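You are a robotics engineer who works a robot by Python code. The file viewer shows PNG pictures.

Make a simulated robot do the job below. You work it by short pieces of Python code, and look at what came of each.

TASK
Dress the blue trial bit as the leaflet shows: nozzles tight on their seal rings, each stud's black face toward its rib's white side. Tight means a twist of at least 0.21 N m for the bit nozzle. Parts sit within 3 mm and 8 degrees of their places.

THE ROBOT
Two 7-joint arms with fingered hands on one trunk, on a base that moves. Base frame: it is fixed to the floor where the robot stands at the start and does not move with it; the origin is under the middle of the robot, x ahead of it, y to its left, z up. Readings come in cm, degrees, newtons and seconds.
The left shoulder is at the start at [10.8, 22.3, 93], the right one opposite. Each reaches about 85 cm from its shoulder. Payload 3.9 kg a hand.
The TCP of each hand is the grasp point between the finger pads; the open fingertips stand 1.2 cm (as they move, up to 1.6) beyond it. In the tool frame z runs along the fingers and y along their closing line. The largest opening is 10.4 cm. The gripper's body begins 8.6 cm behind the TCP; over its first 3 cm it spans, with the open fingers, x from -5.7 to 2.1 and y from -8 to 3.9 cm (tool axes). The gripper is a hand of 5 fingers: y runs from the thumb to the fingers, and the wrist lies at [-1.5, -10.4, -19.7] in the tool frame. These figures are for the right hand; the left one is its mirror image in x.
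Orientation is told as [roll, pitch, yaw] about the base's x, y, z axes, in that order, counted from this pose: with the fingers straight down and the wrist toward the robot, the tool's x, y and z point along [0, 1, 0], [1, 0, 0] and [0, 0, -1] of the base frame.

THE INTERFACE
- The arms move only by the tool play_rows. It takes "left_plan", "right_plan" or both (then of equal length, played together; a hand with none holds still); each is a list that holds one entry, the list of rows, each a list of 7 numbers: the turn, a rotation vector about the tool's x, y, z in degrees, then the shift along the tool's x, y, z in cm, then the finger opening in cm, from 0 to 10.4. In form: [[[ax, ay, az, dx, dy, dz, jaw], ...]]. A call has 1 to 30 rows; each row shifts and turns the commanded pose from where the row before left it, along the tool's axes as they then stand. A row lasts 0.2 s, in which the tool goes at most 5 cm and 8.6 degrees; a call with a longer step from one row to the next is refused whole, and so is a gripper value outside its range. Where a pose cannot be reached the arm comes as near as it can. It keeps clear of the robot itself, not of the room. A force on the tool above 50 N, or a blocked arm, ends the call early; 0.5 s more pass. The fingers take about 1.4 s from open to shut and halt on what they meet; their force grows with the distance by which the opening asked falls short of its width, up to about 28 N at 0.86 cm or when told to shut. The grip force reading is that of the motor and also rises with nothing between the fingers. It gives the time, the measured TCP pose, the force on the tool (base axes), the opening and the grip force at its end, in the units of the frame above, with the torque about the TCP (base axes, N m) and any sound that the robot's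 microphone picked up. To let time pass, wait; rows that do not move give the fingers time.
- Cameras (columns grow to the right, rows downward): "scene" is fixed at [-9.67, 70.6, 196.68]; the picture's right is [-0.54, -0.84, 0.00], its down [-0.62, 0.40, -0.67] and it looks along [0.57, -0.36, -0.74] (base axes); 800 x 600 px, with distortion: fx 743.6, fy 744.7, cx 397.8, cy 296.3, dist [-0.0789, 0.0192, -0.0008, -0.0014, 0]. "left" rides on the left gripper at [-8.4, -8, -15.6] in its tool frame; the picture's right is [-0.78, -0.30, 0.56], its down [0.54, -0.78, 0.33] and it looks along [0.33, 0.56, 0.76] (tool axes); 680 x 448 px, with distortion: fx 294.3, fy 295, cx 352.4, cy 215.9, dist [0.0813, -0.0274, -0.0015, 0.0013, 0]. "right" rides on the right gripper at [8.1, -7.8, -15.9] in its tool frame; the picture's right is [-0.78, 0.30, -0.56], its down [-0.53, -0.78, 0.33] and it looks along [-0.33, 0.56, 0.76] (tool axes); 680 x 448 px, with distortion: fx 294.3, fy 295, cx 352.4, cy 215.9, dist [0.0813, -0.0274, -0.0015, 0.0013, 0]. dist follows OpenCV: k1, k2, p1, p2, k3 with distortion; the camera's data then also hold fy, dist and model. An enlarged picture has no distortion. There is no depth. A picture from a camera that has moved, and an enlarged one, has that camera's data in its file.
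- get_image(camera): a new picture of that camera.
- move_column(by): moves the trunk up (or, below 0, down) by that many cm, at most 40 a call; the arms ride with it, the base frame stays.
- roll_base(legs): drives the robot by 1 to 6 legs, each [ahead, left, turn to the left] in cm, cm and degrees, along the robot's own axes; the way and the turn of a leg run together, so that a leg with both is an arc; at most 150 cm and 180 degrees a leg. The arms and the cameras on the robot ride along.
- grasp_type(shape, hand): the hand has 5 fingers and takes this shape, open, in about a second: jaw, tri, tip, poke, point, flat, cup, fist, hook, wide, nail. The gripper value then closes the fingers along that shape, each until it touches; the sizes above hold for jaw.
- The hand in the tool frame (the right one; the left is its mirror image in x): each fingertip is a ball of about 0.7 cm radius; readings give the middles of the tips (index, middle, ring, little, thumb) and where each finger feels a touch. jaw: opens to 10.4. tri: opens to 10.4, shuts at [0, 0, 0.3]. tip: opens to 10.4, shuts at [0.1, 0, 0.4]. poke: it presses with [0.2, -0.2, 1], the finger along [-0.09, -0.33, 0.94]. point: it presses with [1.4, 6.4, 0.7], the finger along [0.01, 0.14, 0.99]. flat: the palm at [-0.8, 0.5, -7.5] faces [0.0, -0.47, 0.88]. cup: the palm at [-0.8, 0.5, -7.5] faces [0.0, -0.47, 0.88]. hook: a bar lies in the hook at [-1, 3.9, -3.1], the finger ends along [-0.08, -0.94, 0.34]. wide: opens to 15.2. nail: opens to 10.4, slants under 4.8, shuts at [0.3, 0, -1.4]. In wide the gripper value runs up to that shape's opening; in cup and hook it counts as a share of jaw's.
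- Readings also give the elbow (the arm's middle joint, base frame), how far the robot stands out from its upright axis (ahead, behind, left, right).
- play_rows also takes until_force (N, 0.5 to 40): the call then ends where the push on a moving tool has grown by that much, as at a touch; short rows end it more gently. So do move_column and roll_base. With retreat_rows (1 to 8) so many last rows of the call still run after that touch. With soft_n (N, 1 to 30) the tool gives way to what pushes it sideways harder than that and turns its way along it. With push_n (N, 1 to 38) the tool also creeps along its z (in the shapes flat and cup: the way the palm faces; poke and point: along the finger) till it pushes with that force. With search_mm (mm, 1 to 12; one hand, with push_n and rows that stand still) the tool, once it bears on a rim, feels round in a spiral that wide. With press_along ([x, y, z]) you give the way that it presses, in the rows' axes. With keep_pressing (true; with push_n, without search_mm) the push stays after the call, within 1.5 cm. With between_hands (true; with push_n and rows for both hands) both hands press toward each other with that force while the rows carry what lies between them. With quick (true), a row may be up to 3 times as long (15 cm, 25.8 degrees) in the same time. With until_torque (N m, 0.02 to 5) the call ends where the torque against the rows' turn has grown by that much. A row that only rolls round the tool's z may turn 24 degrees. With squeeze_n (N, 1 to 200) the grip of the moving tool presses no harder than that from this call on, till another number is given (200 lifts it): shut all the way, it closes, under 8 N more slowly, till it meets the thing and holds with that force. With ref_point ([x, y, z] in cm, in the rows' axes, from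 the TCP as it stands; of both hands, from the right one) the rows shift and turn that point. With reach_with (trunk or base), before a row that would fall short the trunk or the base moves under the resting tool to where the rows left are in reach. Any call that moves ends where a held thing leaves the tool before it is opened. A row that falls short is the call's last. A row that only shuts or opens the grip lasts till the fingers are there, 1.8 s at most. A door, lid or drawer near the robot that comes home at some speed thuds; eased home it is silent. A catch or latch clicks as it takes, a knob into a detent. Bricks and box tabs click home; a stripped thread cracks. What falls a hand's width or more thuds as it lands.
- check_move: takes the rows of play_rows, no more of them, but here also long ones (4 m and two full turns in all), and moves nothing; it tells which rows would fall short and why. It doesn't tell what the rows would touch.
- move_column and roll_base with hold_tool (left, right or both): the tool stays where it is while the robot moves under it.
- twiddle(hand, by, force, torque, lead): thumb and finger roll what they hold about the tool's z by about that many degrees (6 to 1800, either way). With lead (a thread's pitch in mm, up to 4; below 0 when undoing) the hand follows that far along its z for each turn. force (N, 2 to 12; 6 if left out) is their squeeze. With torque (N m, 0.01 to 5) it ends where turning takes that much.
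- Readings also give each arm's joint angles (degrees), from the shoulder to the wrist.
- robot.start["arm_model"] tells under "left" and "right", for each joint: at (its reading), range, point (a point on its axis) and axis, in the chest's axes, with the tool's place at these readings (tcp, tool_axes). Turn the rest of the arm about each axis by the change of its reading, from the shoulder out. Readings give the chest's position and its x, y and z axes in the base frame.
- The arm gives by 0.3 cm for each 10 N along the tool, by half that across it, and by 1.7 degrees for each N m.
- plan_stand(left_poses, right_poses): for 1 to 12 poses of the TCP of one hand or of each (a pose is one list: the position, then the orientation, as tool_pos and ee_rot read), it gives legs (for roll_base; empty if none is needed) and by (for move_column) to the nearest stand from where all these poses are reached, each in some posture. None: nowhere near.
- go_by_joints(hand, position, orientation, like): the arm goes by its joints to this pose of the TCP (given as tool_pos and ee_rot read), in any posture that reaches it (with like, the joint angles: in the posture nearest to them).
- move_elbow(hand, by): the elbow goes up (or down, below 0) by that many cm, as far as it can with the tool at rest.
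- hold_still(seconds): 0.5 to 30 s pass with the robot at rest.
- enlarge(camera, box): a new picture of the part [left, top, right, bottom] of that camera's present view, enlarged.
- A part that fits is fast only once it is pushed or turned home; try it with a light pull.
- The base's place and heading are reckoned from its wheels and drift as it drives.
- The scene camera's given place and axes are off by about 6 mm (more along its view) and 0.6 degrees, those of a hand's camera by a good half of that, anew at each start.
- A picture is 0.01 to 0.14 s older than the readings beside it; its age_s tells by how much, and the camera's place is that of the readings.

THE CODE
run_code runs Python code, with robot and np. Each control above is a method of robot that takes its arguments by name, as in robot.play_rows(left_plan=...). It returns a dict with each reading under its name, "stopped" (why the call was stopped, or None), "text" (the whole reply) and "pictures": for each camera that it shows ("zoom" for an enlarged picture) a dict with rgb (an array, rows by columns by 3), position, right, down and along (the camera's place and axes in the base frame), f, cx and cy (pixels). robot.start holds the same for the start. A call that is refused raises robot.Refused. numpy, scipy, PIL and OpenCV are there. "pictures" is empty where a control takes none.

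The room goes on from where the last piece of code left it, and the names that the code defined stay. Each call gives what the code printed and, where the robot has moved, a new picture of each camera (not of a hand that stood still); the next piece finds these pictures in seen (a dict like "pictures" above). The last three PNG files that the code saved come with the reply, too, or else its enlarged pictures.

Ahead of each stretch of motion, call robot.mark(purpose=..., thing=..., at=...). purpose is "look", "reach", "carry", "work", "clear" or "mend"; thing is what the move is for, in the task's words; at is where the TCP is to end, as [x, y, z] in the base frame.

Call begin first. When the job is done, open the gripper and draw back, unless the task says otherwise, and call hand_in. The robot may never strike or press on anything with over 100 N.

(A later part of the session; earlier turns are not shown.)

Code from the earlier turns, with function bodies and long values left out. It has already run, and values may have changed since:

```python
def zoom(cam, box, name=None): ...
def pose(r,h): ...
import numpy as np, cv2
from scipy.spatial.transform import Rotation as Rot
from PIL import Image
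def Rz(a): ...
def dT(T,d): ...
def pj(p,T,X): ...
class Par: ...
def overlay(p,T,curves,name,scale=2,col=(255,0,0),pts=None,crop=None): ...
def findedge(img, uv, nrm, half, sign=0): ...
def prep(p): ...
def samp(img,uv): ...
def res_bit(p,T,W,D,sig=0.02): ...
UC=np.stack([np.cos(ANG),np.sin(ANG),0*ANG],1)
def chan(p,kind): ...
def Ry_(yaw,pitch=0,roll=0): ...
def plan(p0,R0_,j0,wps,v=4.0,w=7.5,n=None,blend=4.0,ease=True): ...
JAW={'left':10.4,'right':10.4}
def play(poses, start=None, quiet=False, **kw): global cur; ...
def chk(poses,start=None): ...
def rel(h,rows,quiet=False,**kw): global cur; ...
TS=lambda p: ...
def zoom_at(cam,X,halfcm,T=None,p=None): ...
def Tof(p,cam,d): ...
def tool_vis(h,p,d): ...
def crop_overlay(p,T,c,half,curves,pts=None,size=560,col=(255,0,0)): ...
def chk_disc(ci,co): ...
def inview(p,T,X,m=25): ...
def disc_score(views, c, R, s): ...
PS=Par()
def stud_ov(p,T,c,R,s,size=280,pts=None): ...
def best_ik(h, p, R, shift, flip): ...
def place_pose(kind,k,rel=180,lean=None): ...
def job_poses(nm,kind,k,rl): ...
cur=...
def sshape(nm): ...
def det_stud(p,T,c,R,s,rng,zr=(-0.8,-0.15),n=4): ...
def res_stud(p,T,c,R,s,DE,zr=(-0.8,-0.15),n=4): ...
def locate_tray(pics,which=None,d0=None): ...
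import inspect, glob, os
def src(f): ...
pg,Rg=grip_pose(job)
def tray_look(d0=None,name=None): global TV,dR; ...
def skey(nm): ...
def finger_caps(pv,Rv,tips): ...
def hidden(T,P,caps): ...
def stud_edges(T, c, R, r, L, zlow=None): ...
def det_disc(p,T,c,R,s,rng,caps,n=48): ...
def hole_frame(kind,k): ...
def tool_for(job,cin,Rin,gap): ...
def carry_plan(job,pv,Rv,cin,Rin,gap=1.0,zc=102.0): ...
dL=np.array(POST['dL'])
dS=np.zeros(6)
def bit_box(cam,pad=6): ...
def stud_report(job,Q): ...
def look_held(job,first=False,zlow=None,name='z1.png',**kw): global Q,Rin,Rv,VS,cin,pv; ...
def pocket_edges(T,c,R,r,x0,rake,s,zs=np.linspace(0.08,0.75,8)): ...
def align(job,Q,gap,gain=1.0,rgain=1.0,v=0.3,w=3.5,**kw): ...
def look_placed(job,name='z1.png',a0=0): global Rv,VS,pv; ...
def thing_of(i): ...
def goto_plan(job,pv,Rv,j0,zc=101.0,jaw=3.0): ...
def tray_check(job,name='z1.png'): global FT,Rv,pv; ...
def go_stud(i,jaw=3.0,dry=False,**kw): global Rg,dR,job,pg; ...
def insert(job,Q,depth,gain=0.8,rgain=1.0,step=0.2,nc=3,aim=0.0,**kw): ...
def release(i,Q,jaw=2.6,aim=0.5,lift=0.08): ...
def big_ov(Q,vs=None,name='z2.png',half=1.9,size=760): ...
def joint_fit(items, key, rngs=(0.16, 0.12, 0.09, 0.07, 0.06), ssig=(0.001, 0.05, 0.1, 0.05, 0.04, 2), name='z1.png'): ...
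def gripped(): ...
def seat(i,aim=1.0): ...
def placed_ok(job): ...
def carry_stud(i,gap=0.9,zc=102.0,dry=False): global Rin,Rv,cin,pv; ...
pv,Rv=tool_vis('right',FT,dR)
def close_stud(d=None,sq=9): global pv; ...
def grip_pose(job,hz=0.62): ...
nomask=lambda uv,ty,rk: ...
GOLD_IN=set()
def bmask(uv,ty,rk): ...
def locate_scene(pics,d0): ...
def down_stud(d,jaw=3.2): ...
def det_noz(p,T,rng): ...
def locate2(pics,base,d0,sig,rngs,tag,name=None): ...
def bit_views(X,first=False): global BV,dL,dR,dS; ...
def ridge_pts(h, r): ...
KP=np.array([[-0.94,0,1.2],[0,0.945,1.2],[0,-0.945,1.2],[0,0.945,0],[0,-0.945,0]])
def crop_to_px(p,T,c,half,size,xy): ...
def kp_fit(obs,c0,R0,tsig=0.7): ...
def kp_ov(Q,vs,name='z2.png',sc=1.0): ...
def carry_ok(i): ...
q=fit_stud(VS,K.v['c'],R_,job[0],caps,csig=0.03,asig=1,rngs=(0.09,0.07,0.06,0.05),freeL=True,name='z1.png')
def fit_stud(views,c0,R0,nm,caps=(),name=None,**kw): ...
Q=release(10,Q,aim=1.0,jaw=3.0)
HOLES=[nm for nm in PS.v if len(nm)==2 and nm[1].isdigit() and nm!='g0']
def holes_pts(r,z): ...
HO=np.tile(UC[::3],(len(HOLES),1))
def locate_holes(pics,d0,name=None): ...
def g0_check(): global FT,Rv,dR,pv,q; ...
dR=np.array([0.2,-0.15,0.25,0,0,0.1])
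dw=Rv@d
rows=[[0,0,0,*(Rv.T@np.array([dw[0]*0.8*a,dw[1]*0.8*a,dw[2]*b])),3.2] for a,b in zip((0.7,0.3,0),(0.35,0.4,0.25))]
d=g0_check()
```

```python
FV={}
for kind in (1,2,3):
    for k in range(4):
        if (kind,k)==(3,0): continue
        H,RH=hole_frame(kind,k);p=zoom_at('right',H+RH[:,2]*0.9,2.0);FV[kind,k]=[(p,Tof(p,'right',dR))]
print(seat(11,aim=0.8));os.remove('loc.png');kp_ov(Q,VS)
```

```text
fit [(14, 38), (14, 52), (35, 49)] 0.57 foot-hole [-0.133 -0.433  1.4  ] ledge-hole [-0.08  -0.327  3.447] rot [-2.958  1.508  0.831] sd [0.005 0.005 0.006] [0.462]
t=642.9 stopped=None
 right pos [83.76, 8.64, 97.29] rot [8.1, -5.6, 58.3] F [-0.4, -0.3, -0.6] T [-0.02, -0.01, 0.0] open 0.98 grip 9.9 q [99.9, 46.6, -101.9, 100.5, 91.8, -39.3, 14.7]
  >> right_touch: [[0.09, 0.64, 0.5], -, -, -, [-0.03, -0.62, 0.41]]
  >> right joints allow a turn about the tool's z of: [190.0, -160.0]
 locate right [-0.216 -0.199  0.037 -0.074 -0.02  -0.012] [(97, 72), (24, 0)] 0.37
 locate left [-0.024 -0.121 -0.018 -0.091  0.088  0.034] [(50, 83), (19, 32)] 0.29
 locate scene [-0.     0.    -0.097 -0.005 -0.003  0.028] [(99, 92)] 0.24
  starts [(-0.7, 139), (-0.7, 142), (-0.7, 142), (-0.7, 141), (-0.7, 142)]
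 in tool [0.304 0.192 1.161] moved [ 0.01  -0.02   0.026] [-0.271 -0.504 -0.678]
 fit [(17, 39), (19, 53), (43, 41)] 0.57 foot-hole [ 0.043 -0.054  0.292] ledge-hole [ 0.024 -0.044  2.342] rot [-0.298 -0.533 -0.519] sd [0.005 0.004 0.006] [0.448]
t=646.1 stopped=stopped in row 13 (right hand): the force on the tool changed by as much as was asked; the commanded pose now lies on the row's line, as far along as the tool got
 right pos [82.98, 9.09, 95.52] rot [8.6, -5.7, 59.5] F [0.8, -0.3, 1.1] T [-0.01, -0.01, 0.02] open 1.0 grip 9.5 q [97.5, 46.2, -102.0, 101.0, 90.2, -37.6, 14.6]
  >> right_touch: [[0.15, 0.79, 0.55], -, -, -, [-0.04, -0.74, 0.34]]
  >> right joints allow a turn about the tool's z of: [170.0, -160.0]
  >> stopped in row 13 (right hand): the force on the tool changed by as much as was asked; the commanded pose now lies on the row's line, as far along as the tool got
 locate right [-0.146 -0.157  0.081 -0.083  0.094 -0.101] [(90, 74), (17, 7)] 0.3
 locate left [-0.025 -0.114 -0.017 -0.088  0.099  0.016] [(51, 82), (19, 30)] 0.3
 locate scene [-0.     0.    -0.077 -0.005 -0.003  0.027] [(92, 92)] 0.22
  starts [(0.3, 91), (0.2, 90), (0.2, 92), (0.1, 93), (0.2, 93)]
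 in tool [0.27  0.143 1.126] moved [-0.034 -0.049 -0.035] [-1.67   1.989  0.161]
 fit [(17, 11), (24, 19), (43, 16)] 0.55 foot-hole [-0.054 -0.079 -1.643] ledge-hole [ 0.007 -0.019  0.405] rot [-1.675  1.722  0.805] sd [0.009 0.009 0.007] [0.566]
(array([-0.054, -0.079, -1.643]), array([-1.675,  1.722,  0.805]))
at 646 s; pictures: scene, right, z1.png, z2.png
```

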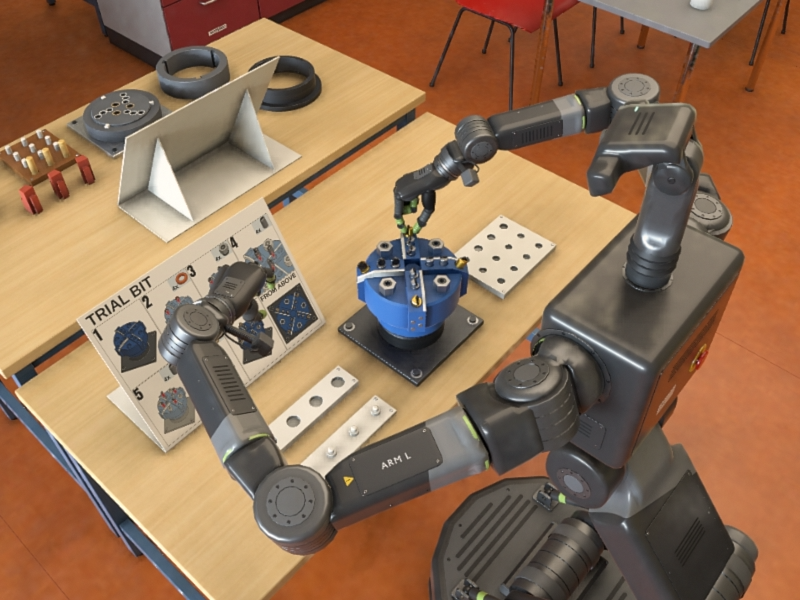

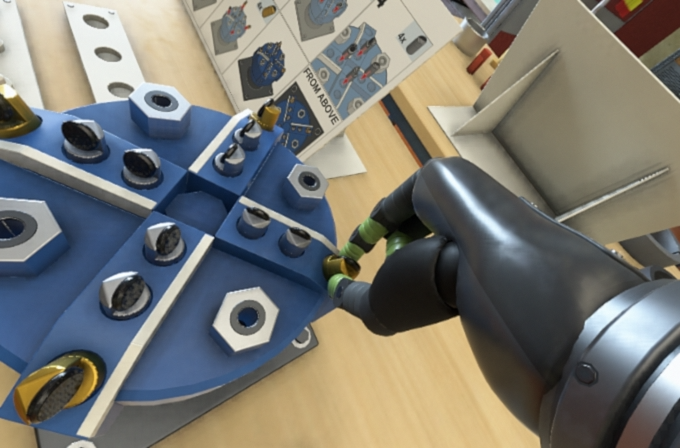

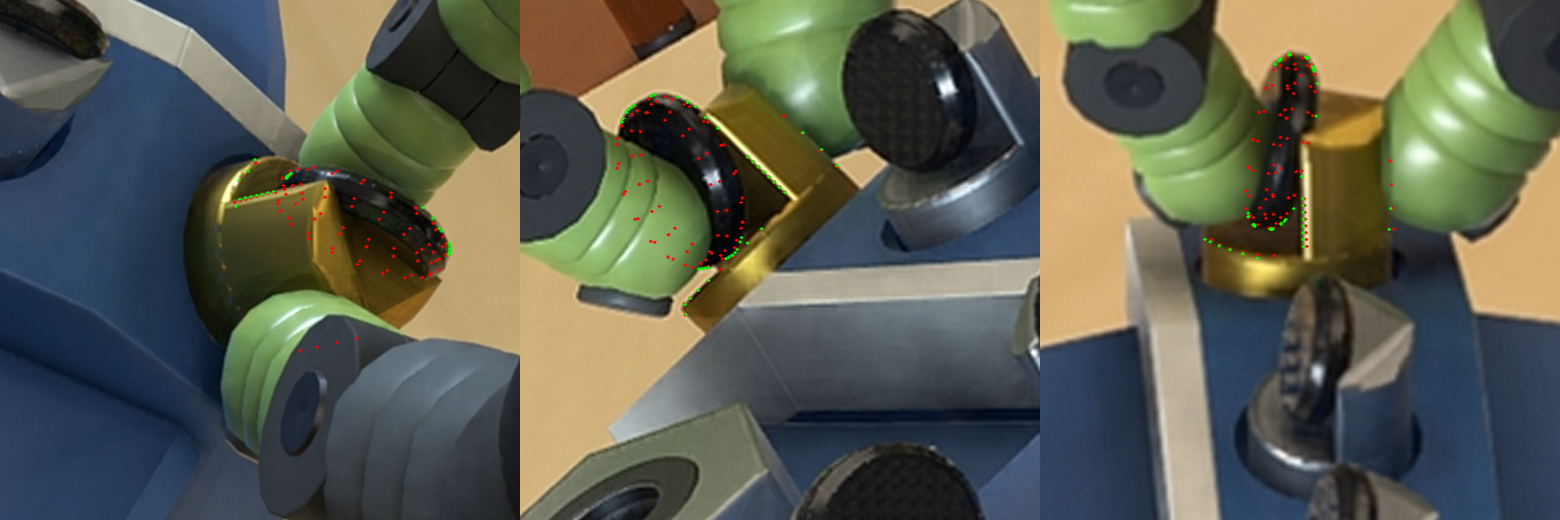

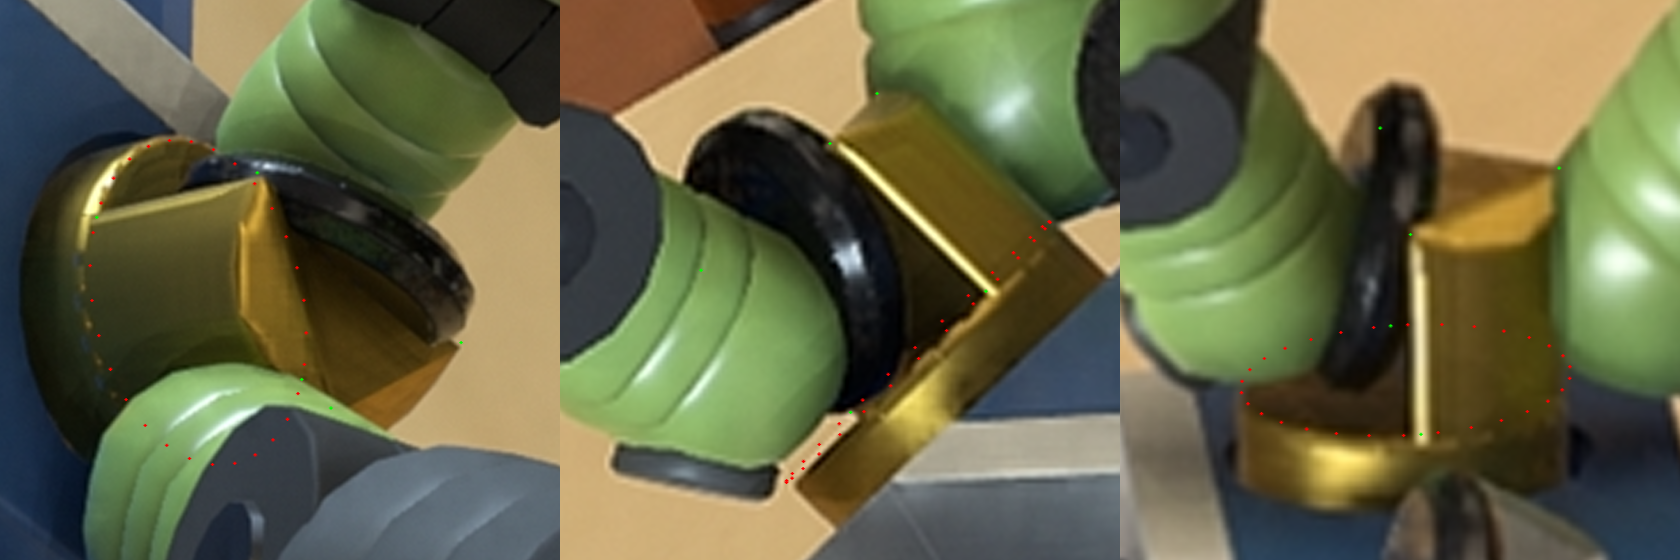

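```python
Q=release(11,Q,aim=0.8,jaw=3.0);GOLD_IN.add(0);os.remove('loc.png')
caps=finger_caps(pv,Rv,cur['right_fingertips']);FINAL={};rows_=[]
for kind in (1,2,3):
    ims=[]
    for k in range(4):
        H,RH=hole_frame(kind,k);X=H+RH[:,2]*0.9;nm='g0' if kind==3 else 'm0'
        pr=zoom_at('right',X,2.0);pl_=zoom_at('left',X,2.5);ps_=zoom_at('scene',X,2.5);vs=[(pr,Tof(pr,'right',dR)),(pl_,Tof(pl_,'left',dL)),(ps_,dT(TS(ps_),dS))]
        q=fit_stud(vs,H+RH[:,2]*0.4,RH,nm,caps,csig=0.06,tsig=0.8,asig=10,zlow=-0.3,rngs=(0.14,0.1,0.07,0.06));FINAL[kind,k]=(q,vs)
        print(kind,'ULDR'[k],'ledge',RH.T@(q.c-H),'rot',Rot.from_matrix(RH.T@q.R).as_rotvec(degrees=True),q.n)
        kp=KP*(1 if kind==3 else 0.84)
        ims.append(np.vstack([crop_overlay(p,T,q.c+q.R[:,2]*0.6,1.5,[],pj(p,T,kp@q.R.T+q.c)[0],size=400) for p,T in vs]))
    Image.fromarray(np.hstack(ims)).save('f%d.png'%kind)
```

```text
t=648.2 stopped=None
 right pos [83.76, 8.64, 97.68] rot [8.6, -5.6, 59.4] F [0.2, -0.4, -0.7] T [-0.01, -0.02, 0.02] open 2.92 grip 0.0 q [98.8, 46.8, -100.1, 99.8, 93.8, -40.4, 11.7]
  >> right joints allow a turn about the tool's z of: [180.0, -150.0]
 locate right [-0.122 -0.006  0.034 -0.078  0.06  -0.069] [(89, 72), (20, 0)] 0.32
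 locate left [-0.021 -0.122 -0.037 -0.083  0.061  0.047] [(49, 84), (23, 57)] 0.31
 locate scene [-0.     0.    -0.072 -0.005 -0.002  0.026] [(93, 92)] 0.22
  starts [(1.3, 110), (1.2, 111), (1.2, 112), (1.2, 112), (1.2, 112)]
 fit [(18, 16), (39, 22), (41, 18)] 0.52 foot-hole [-0.071 -0.114 -1.638] ledge-hole [-0.021 -0.061  0.411] rot [-1.468  1.43   1.185] sd [0.007 0.007 0.006] [0.418]
  starts [(0.9, 93), (0.9, 94), (0.9, 95), (0.8, 94), (0.9, 95)]
1 U ledge [-0.026 -0.022  0.391] rot [-0.667  0.565  0.9  ] [(22, 4), (32, 22), (29, 17)]
  starts [(-1.9, 120), (-1.9, 122), (-1.9, 121), (-2.0, 120), (-1.9, 120)]
1 L ledge [-0.02   0.038  0.362] rot [-0.251 -0.287 -1.931] [(37, 16), (32, 25), (38, 16)]
  starts [(-0.6, 105), (-0.7, 107), (-0.5, 108), (-0.6, 108), (-0.7, 108)]
1 D ledge [ 0.018 -0.005  0.368] rot [ 0.722  0.51  -0.462] [(35, 25), (18, 17), (36, 17)]
  starts [(1.4, 77), (1.6, 77), (1.4, 77), (1.6, 77), (1.3, 78)]
1 R ledge [-0.009  0.003  0.386] rot [-0.712 -0.292  1.324] [(23, 22), (19, 16), (16, 2)]
  starts [(-0.2, 85), (-0.1, 85), (-0.2, 85), (-0.5, 85), (-0.3, 86)]
2 U ledge [-0.02   0.004  0.387] rot [-0.713  0.765 -0.316] [(22, 4), (33, 22), (19, 16)]
  starts [(-2.3, 126), (-2.3, 127), (-2.4, 127), (-2.4, 127), (-2.4, 127)]
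2 L ledge [0.002 0.016 0.362] rot [-0.538 -0.302 -2.38 ] [(42, 19), (33, 22), (36, 17)]
  starts [(1.0, 100), (1.1, 101), (1.1, 100), (1.0, 100), (1.1, 101)]
2 D ledge [-0.039 -0.006  0.358] rot [0.134 1.104 1.102] [(27, 24), (15, 15), (38, 17)]
  starts [(-0.6, 96), (-0.5, 97), (-0.6, 95), (-0.7, 95), (-0.7, 96)]
2 R ledge [ 0.005 -0.026  0.385] rot [-0.379  0.141 -0.531] [(42, 17), (20, 15), (18, 3)]
  starts [(1.1, 104), (1.1, 106), (1.0, 106), (1.0, 106), (1.0, 106)]
3 U ledge [-0.023 -0.056  0.412] rot [-1.124  1.619  1.012] [(17, 14), (39, 20), (43, 16)]
  starts [(-1.1, 114), (-1.2, 113), (-1.3, 112), (-1.4, 112), (-1.3, 113)]
3 L ledge [-0.004 -0.023  0.404] rot [ 0.129  0.535 -1.098] [(32, 16), (33, 12), (40, 22)]
  starts [(1.2, 77), (1.2, 78), (1.2, 78), (1.2, 78), (1.2, 78)]
3 D ledge [-0.019 -0.043  0.422] rot [-0.452  0.565  1.164] [(3, 15), (9, 13), (40, 16)]
  starts [(0.7, 84), (0.7, 85), (0.8, 84), (0.7, 84), (0.8, 84)]
3 R ledge [-0.022 -0.04   0.423] rot [ 0.166 -0.196  0.698] [(35, 20), (19, 14), (15, 13)]
at 648 s; pictures: scene, right, f1.png, f2.png, f3.png
```

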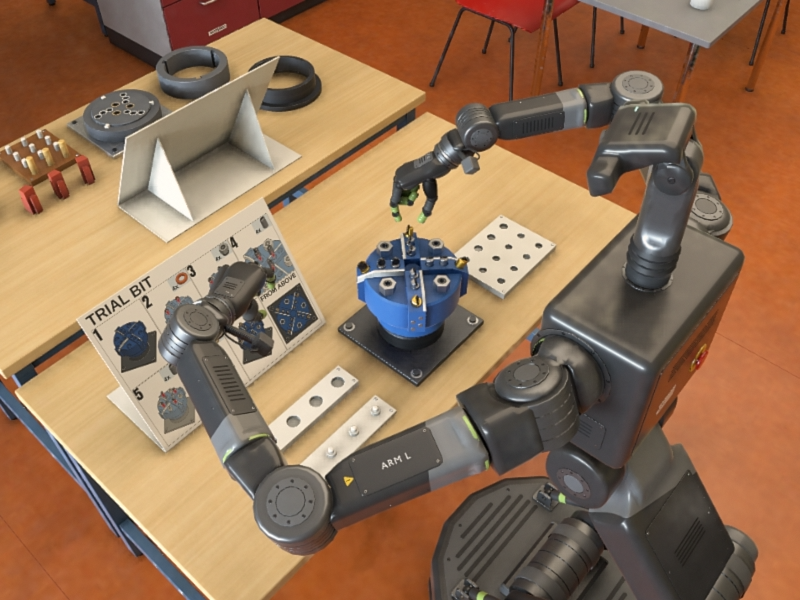

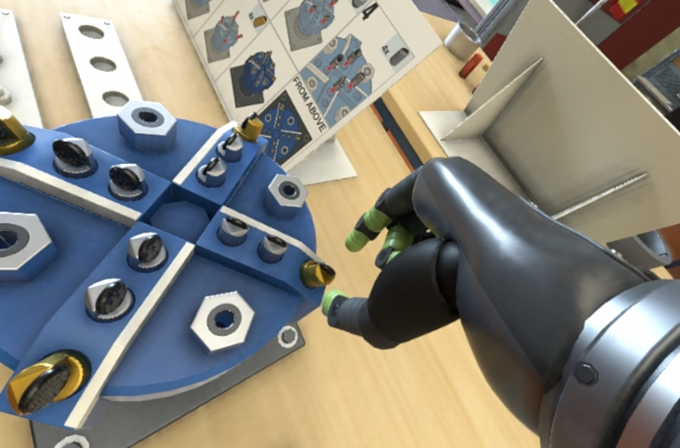

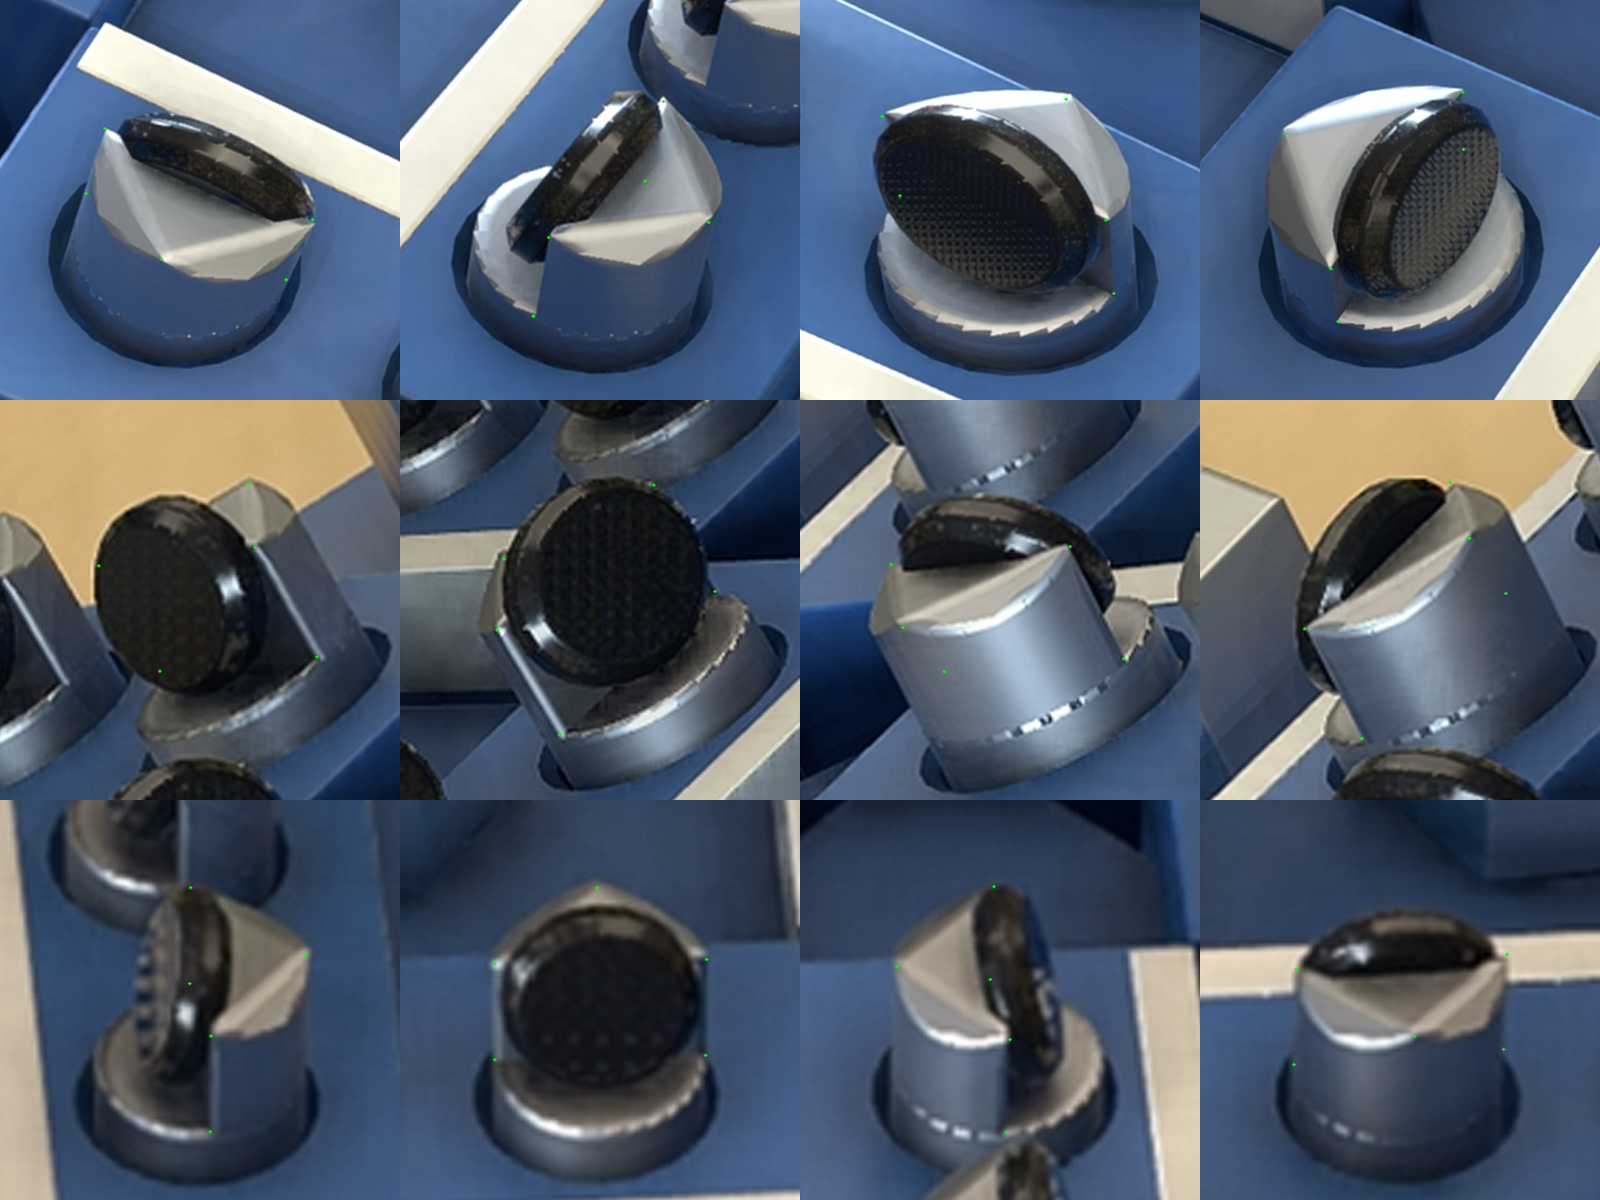

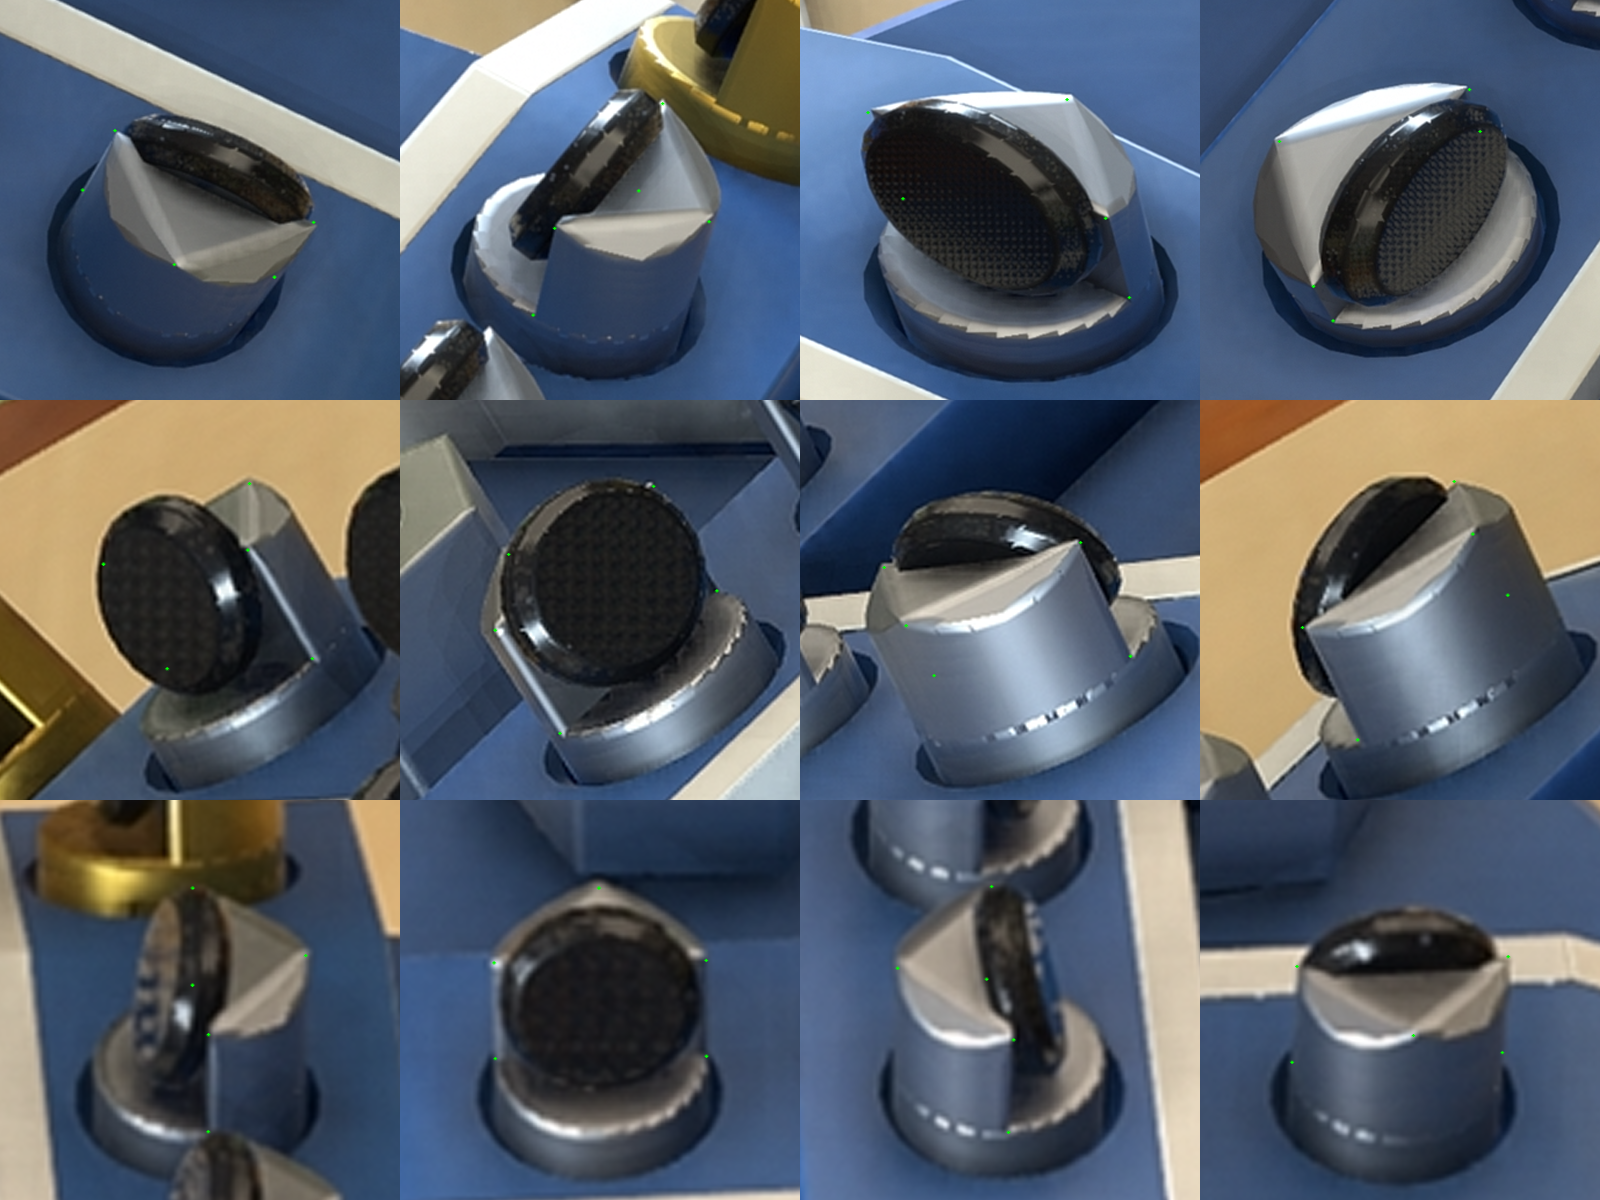

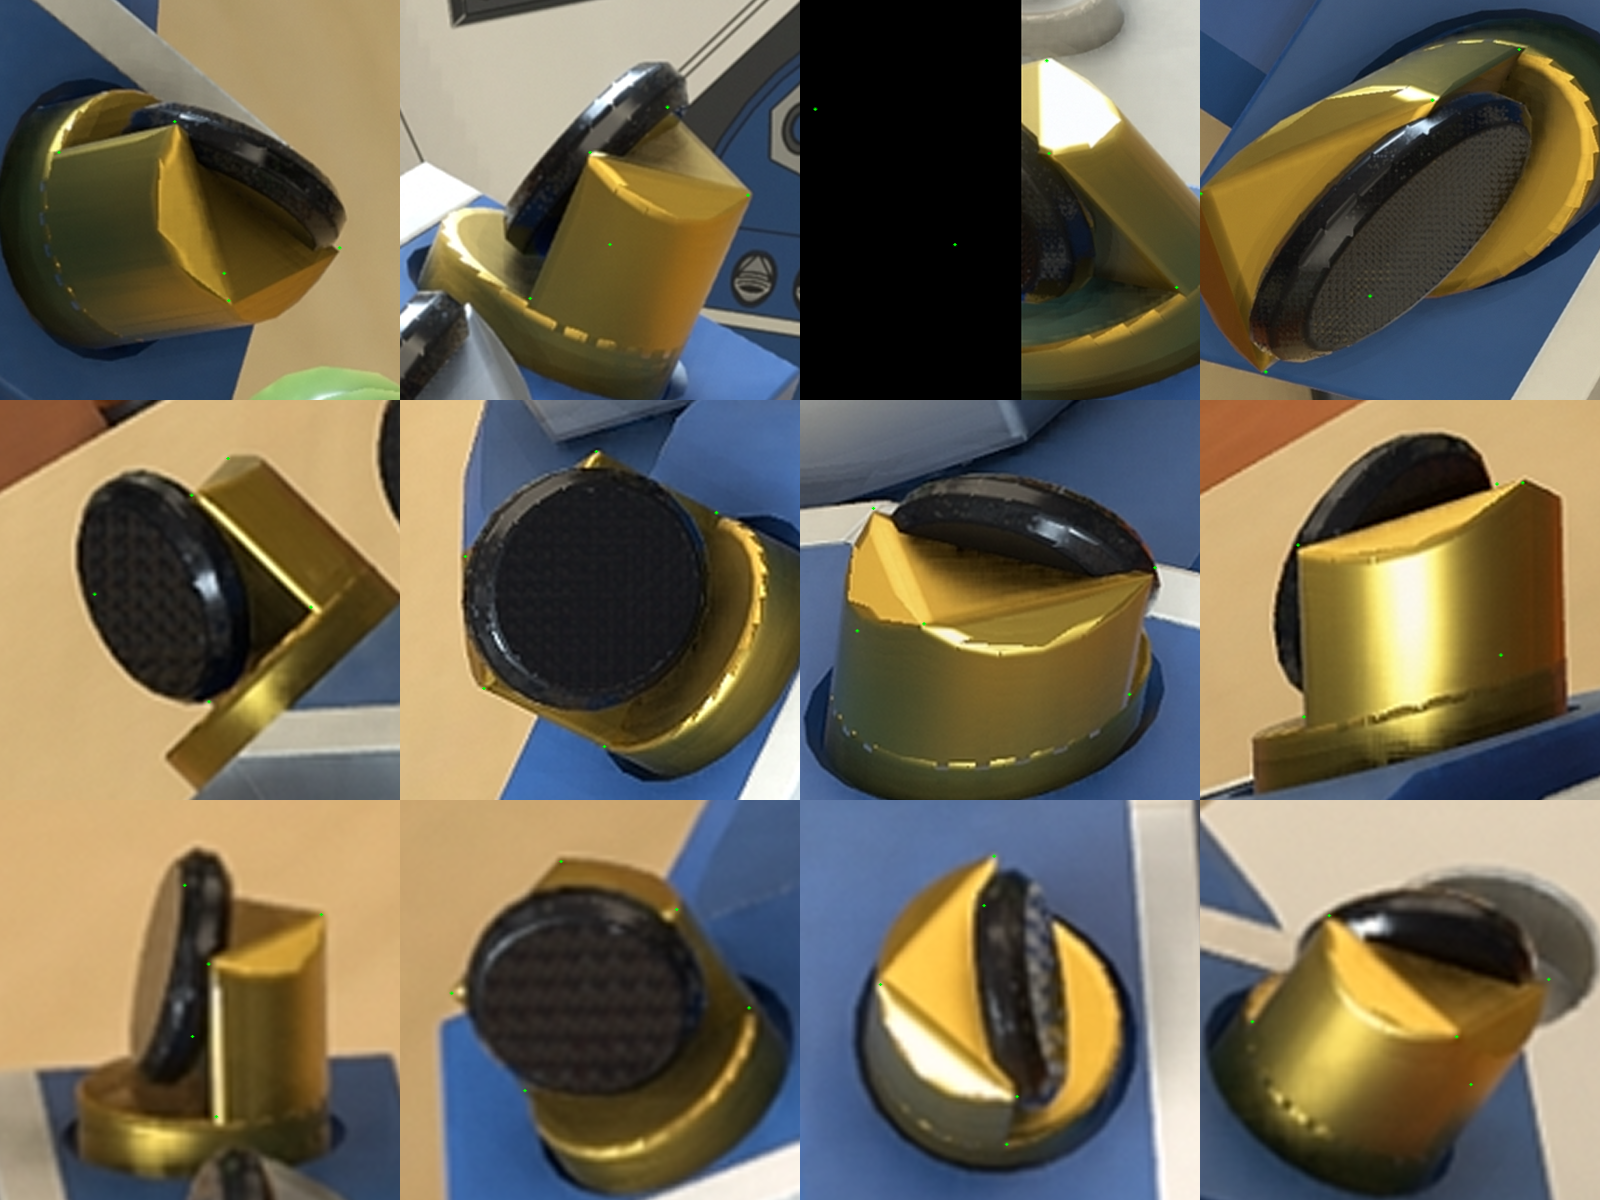

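```python
pr,Rr=pose(cur,'right');pl0,Rl0=pose(cur,'left');endR=np.array([78,-10,108.])
R_=plan(pr,Rr,3.0,[(pr+[1,-0.8,5],Rr,4.0,3),(endR,Ry_(50),10.4)],v=3.0)
L_=plan(pl0,Rl0,JAW['left'],[(pl0+[-5,2,4],Rl0,10.4)],n=len(R_))
c=chk({'right':R_,'left':L_});print(len(R_),c)
if c.startswith('every'):
    robot.mark(purpose='clear',thing='dressed trial bit',at=[float(v) for v in endR])
    play({'right':R_,'left':L_})
    a=zoom('scene',[335,215,495,335],'z1.png');b=zoom('scene',[240,255,335,350],'z2.png');c_=zoom('left',bit_box('left',15),'z3.png')
```

```text
10 every row is in reach
t=651.4 stopped=None
 right pos [78.21, -10.02, 107.91] rot [0.0, 0.0, 50.0] F [-0.3, -0.1, 0.2] T [0.01, 0.04, 0.01] open 9.77 grip 0.0 q [114.0, 75.6, -92.0, 119.8, 96.2, -67.3, 12.9]
 left pos [68.43, 46.01, 107.8] rot [0.5, -31.2, -50.9] F [-0.8, 0.0, -0.1] T [-0.02, 0.04, -0.01] open 9.89 grip 0.2 q [67.4, 73.6, -53.5, 91.0, 139.8, -61.7, -62.0]
  >> left joints allow a turn about the tool's z of: [120.0, -210.0]
  >> right joints allow a turn about the tool's z of: [170.0, -180.0]
at 651 s; pictures: scene, right, left, z1.png, z2.png, z3.png
```

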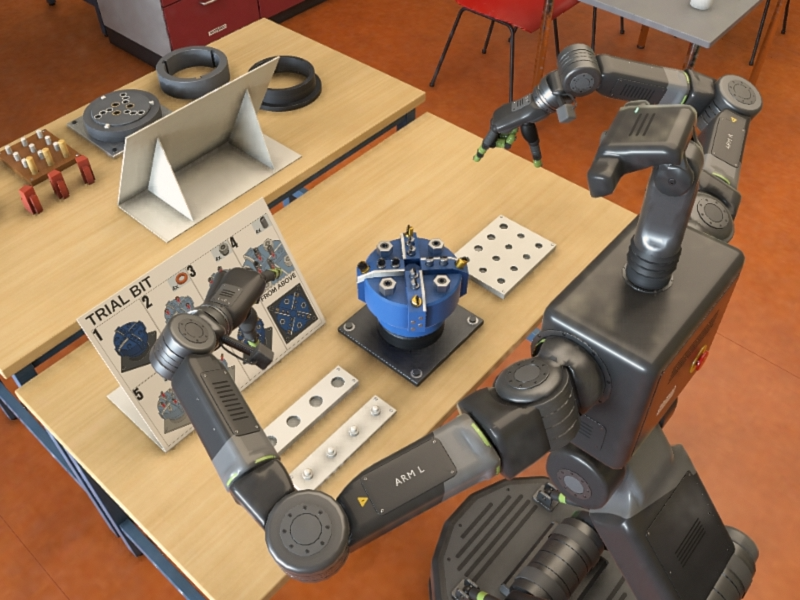

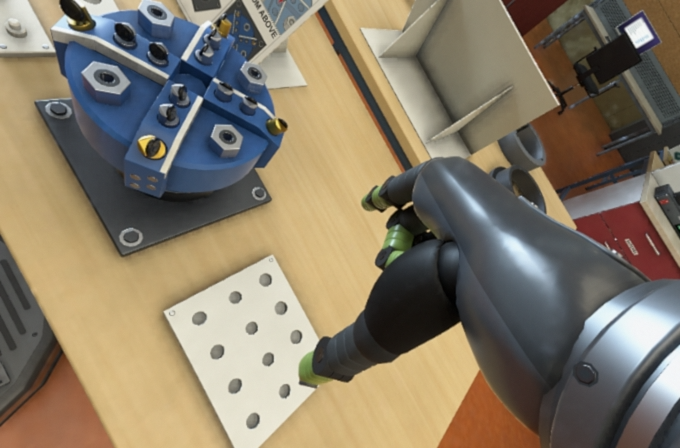

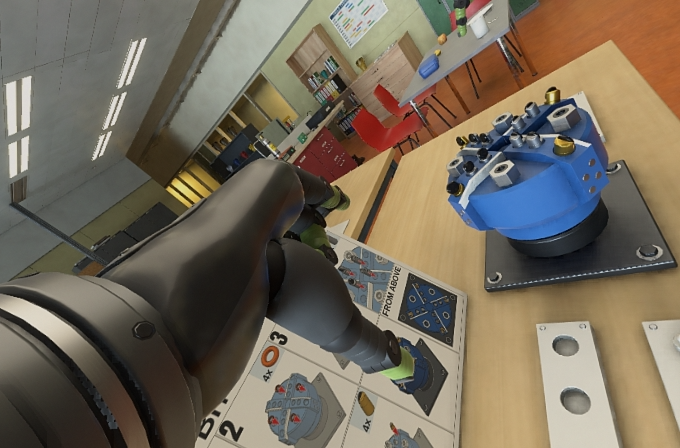

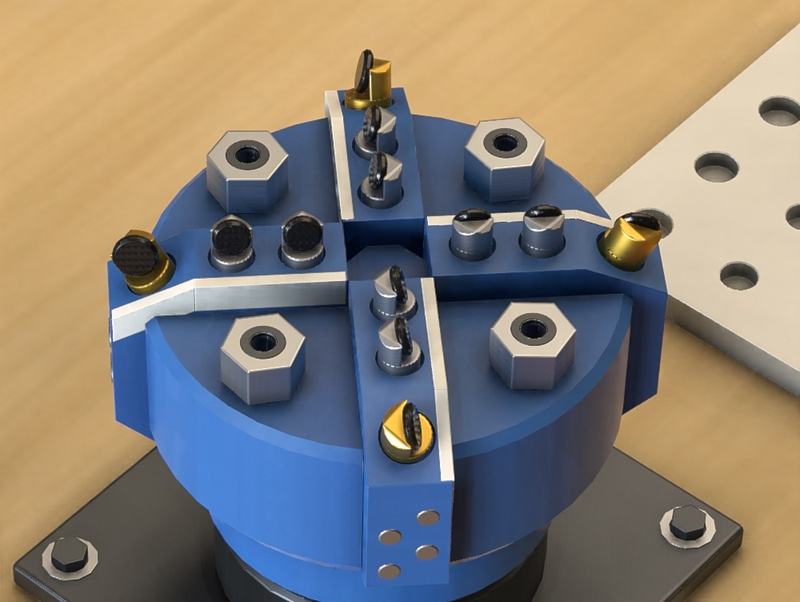

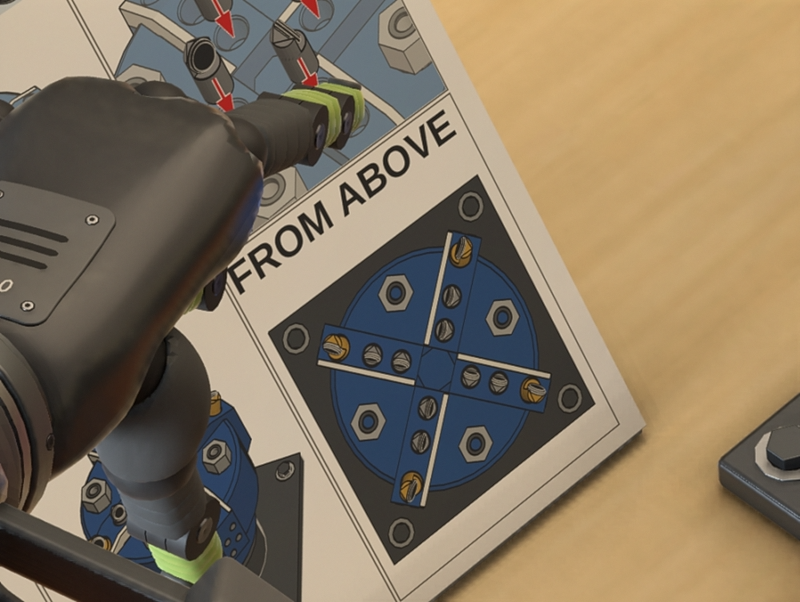

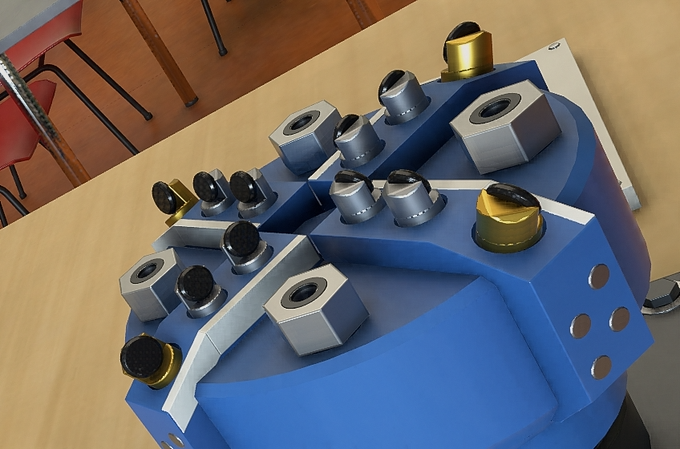

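Request:
hand_in()

```text
Handed in.
```

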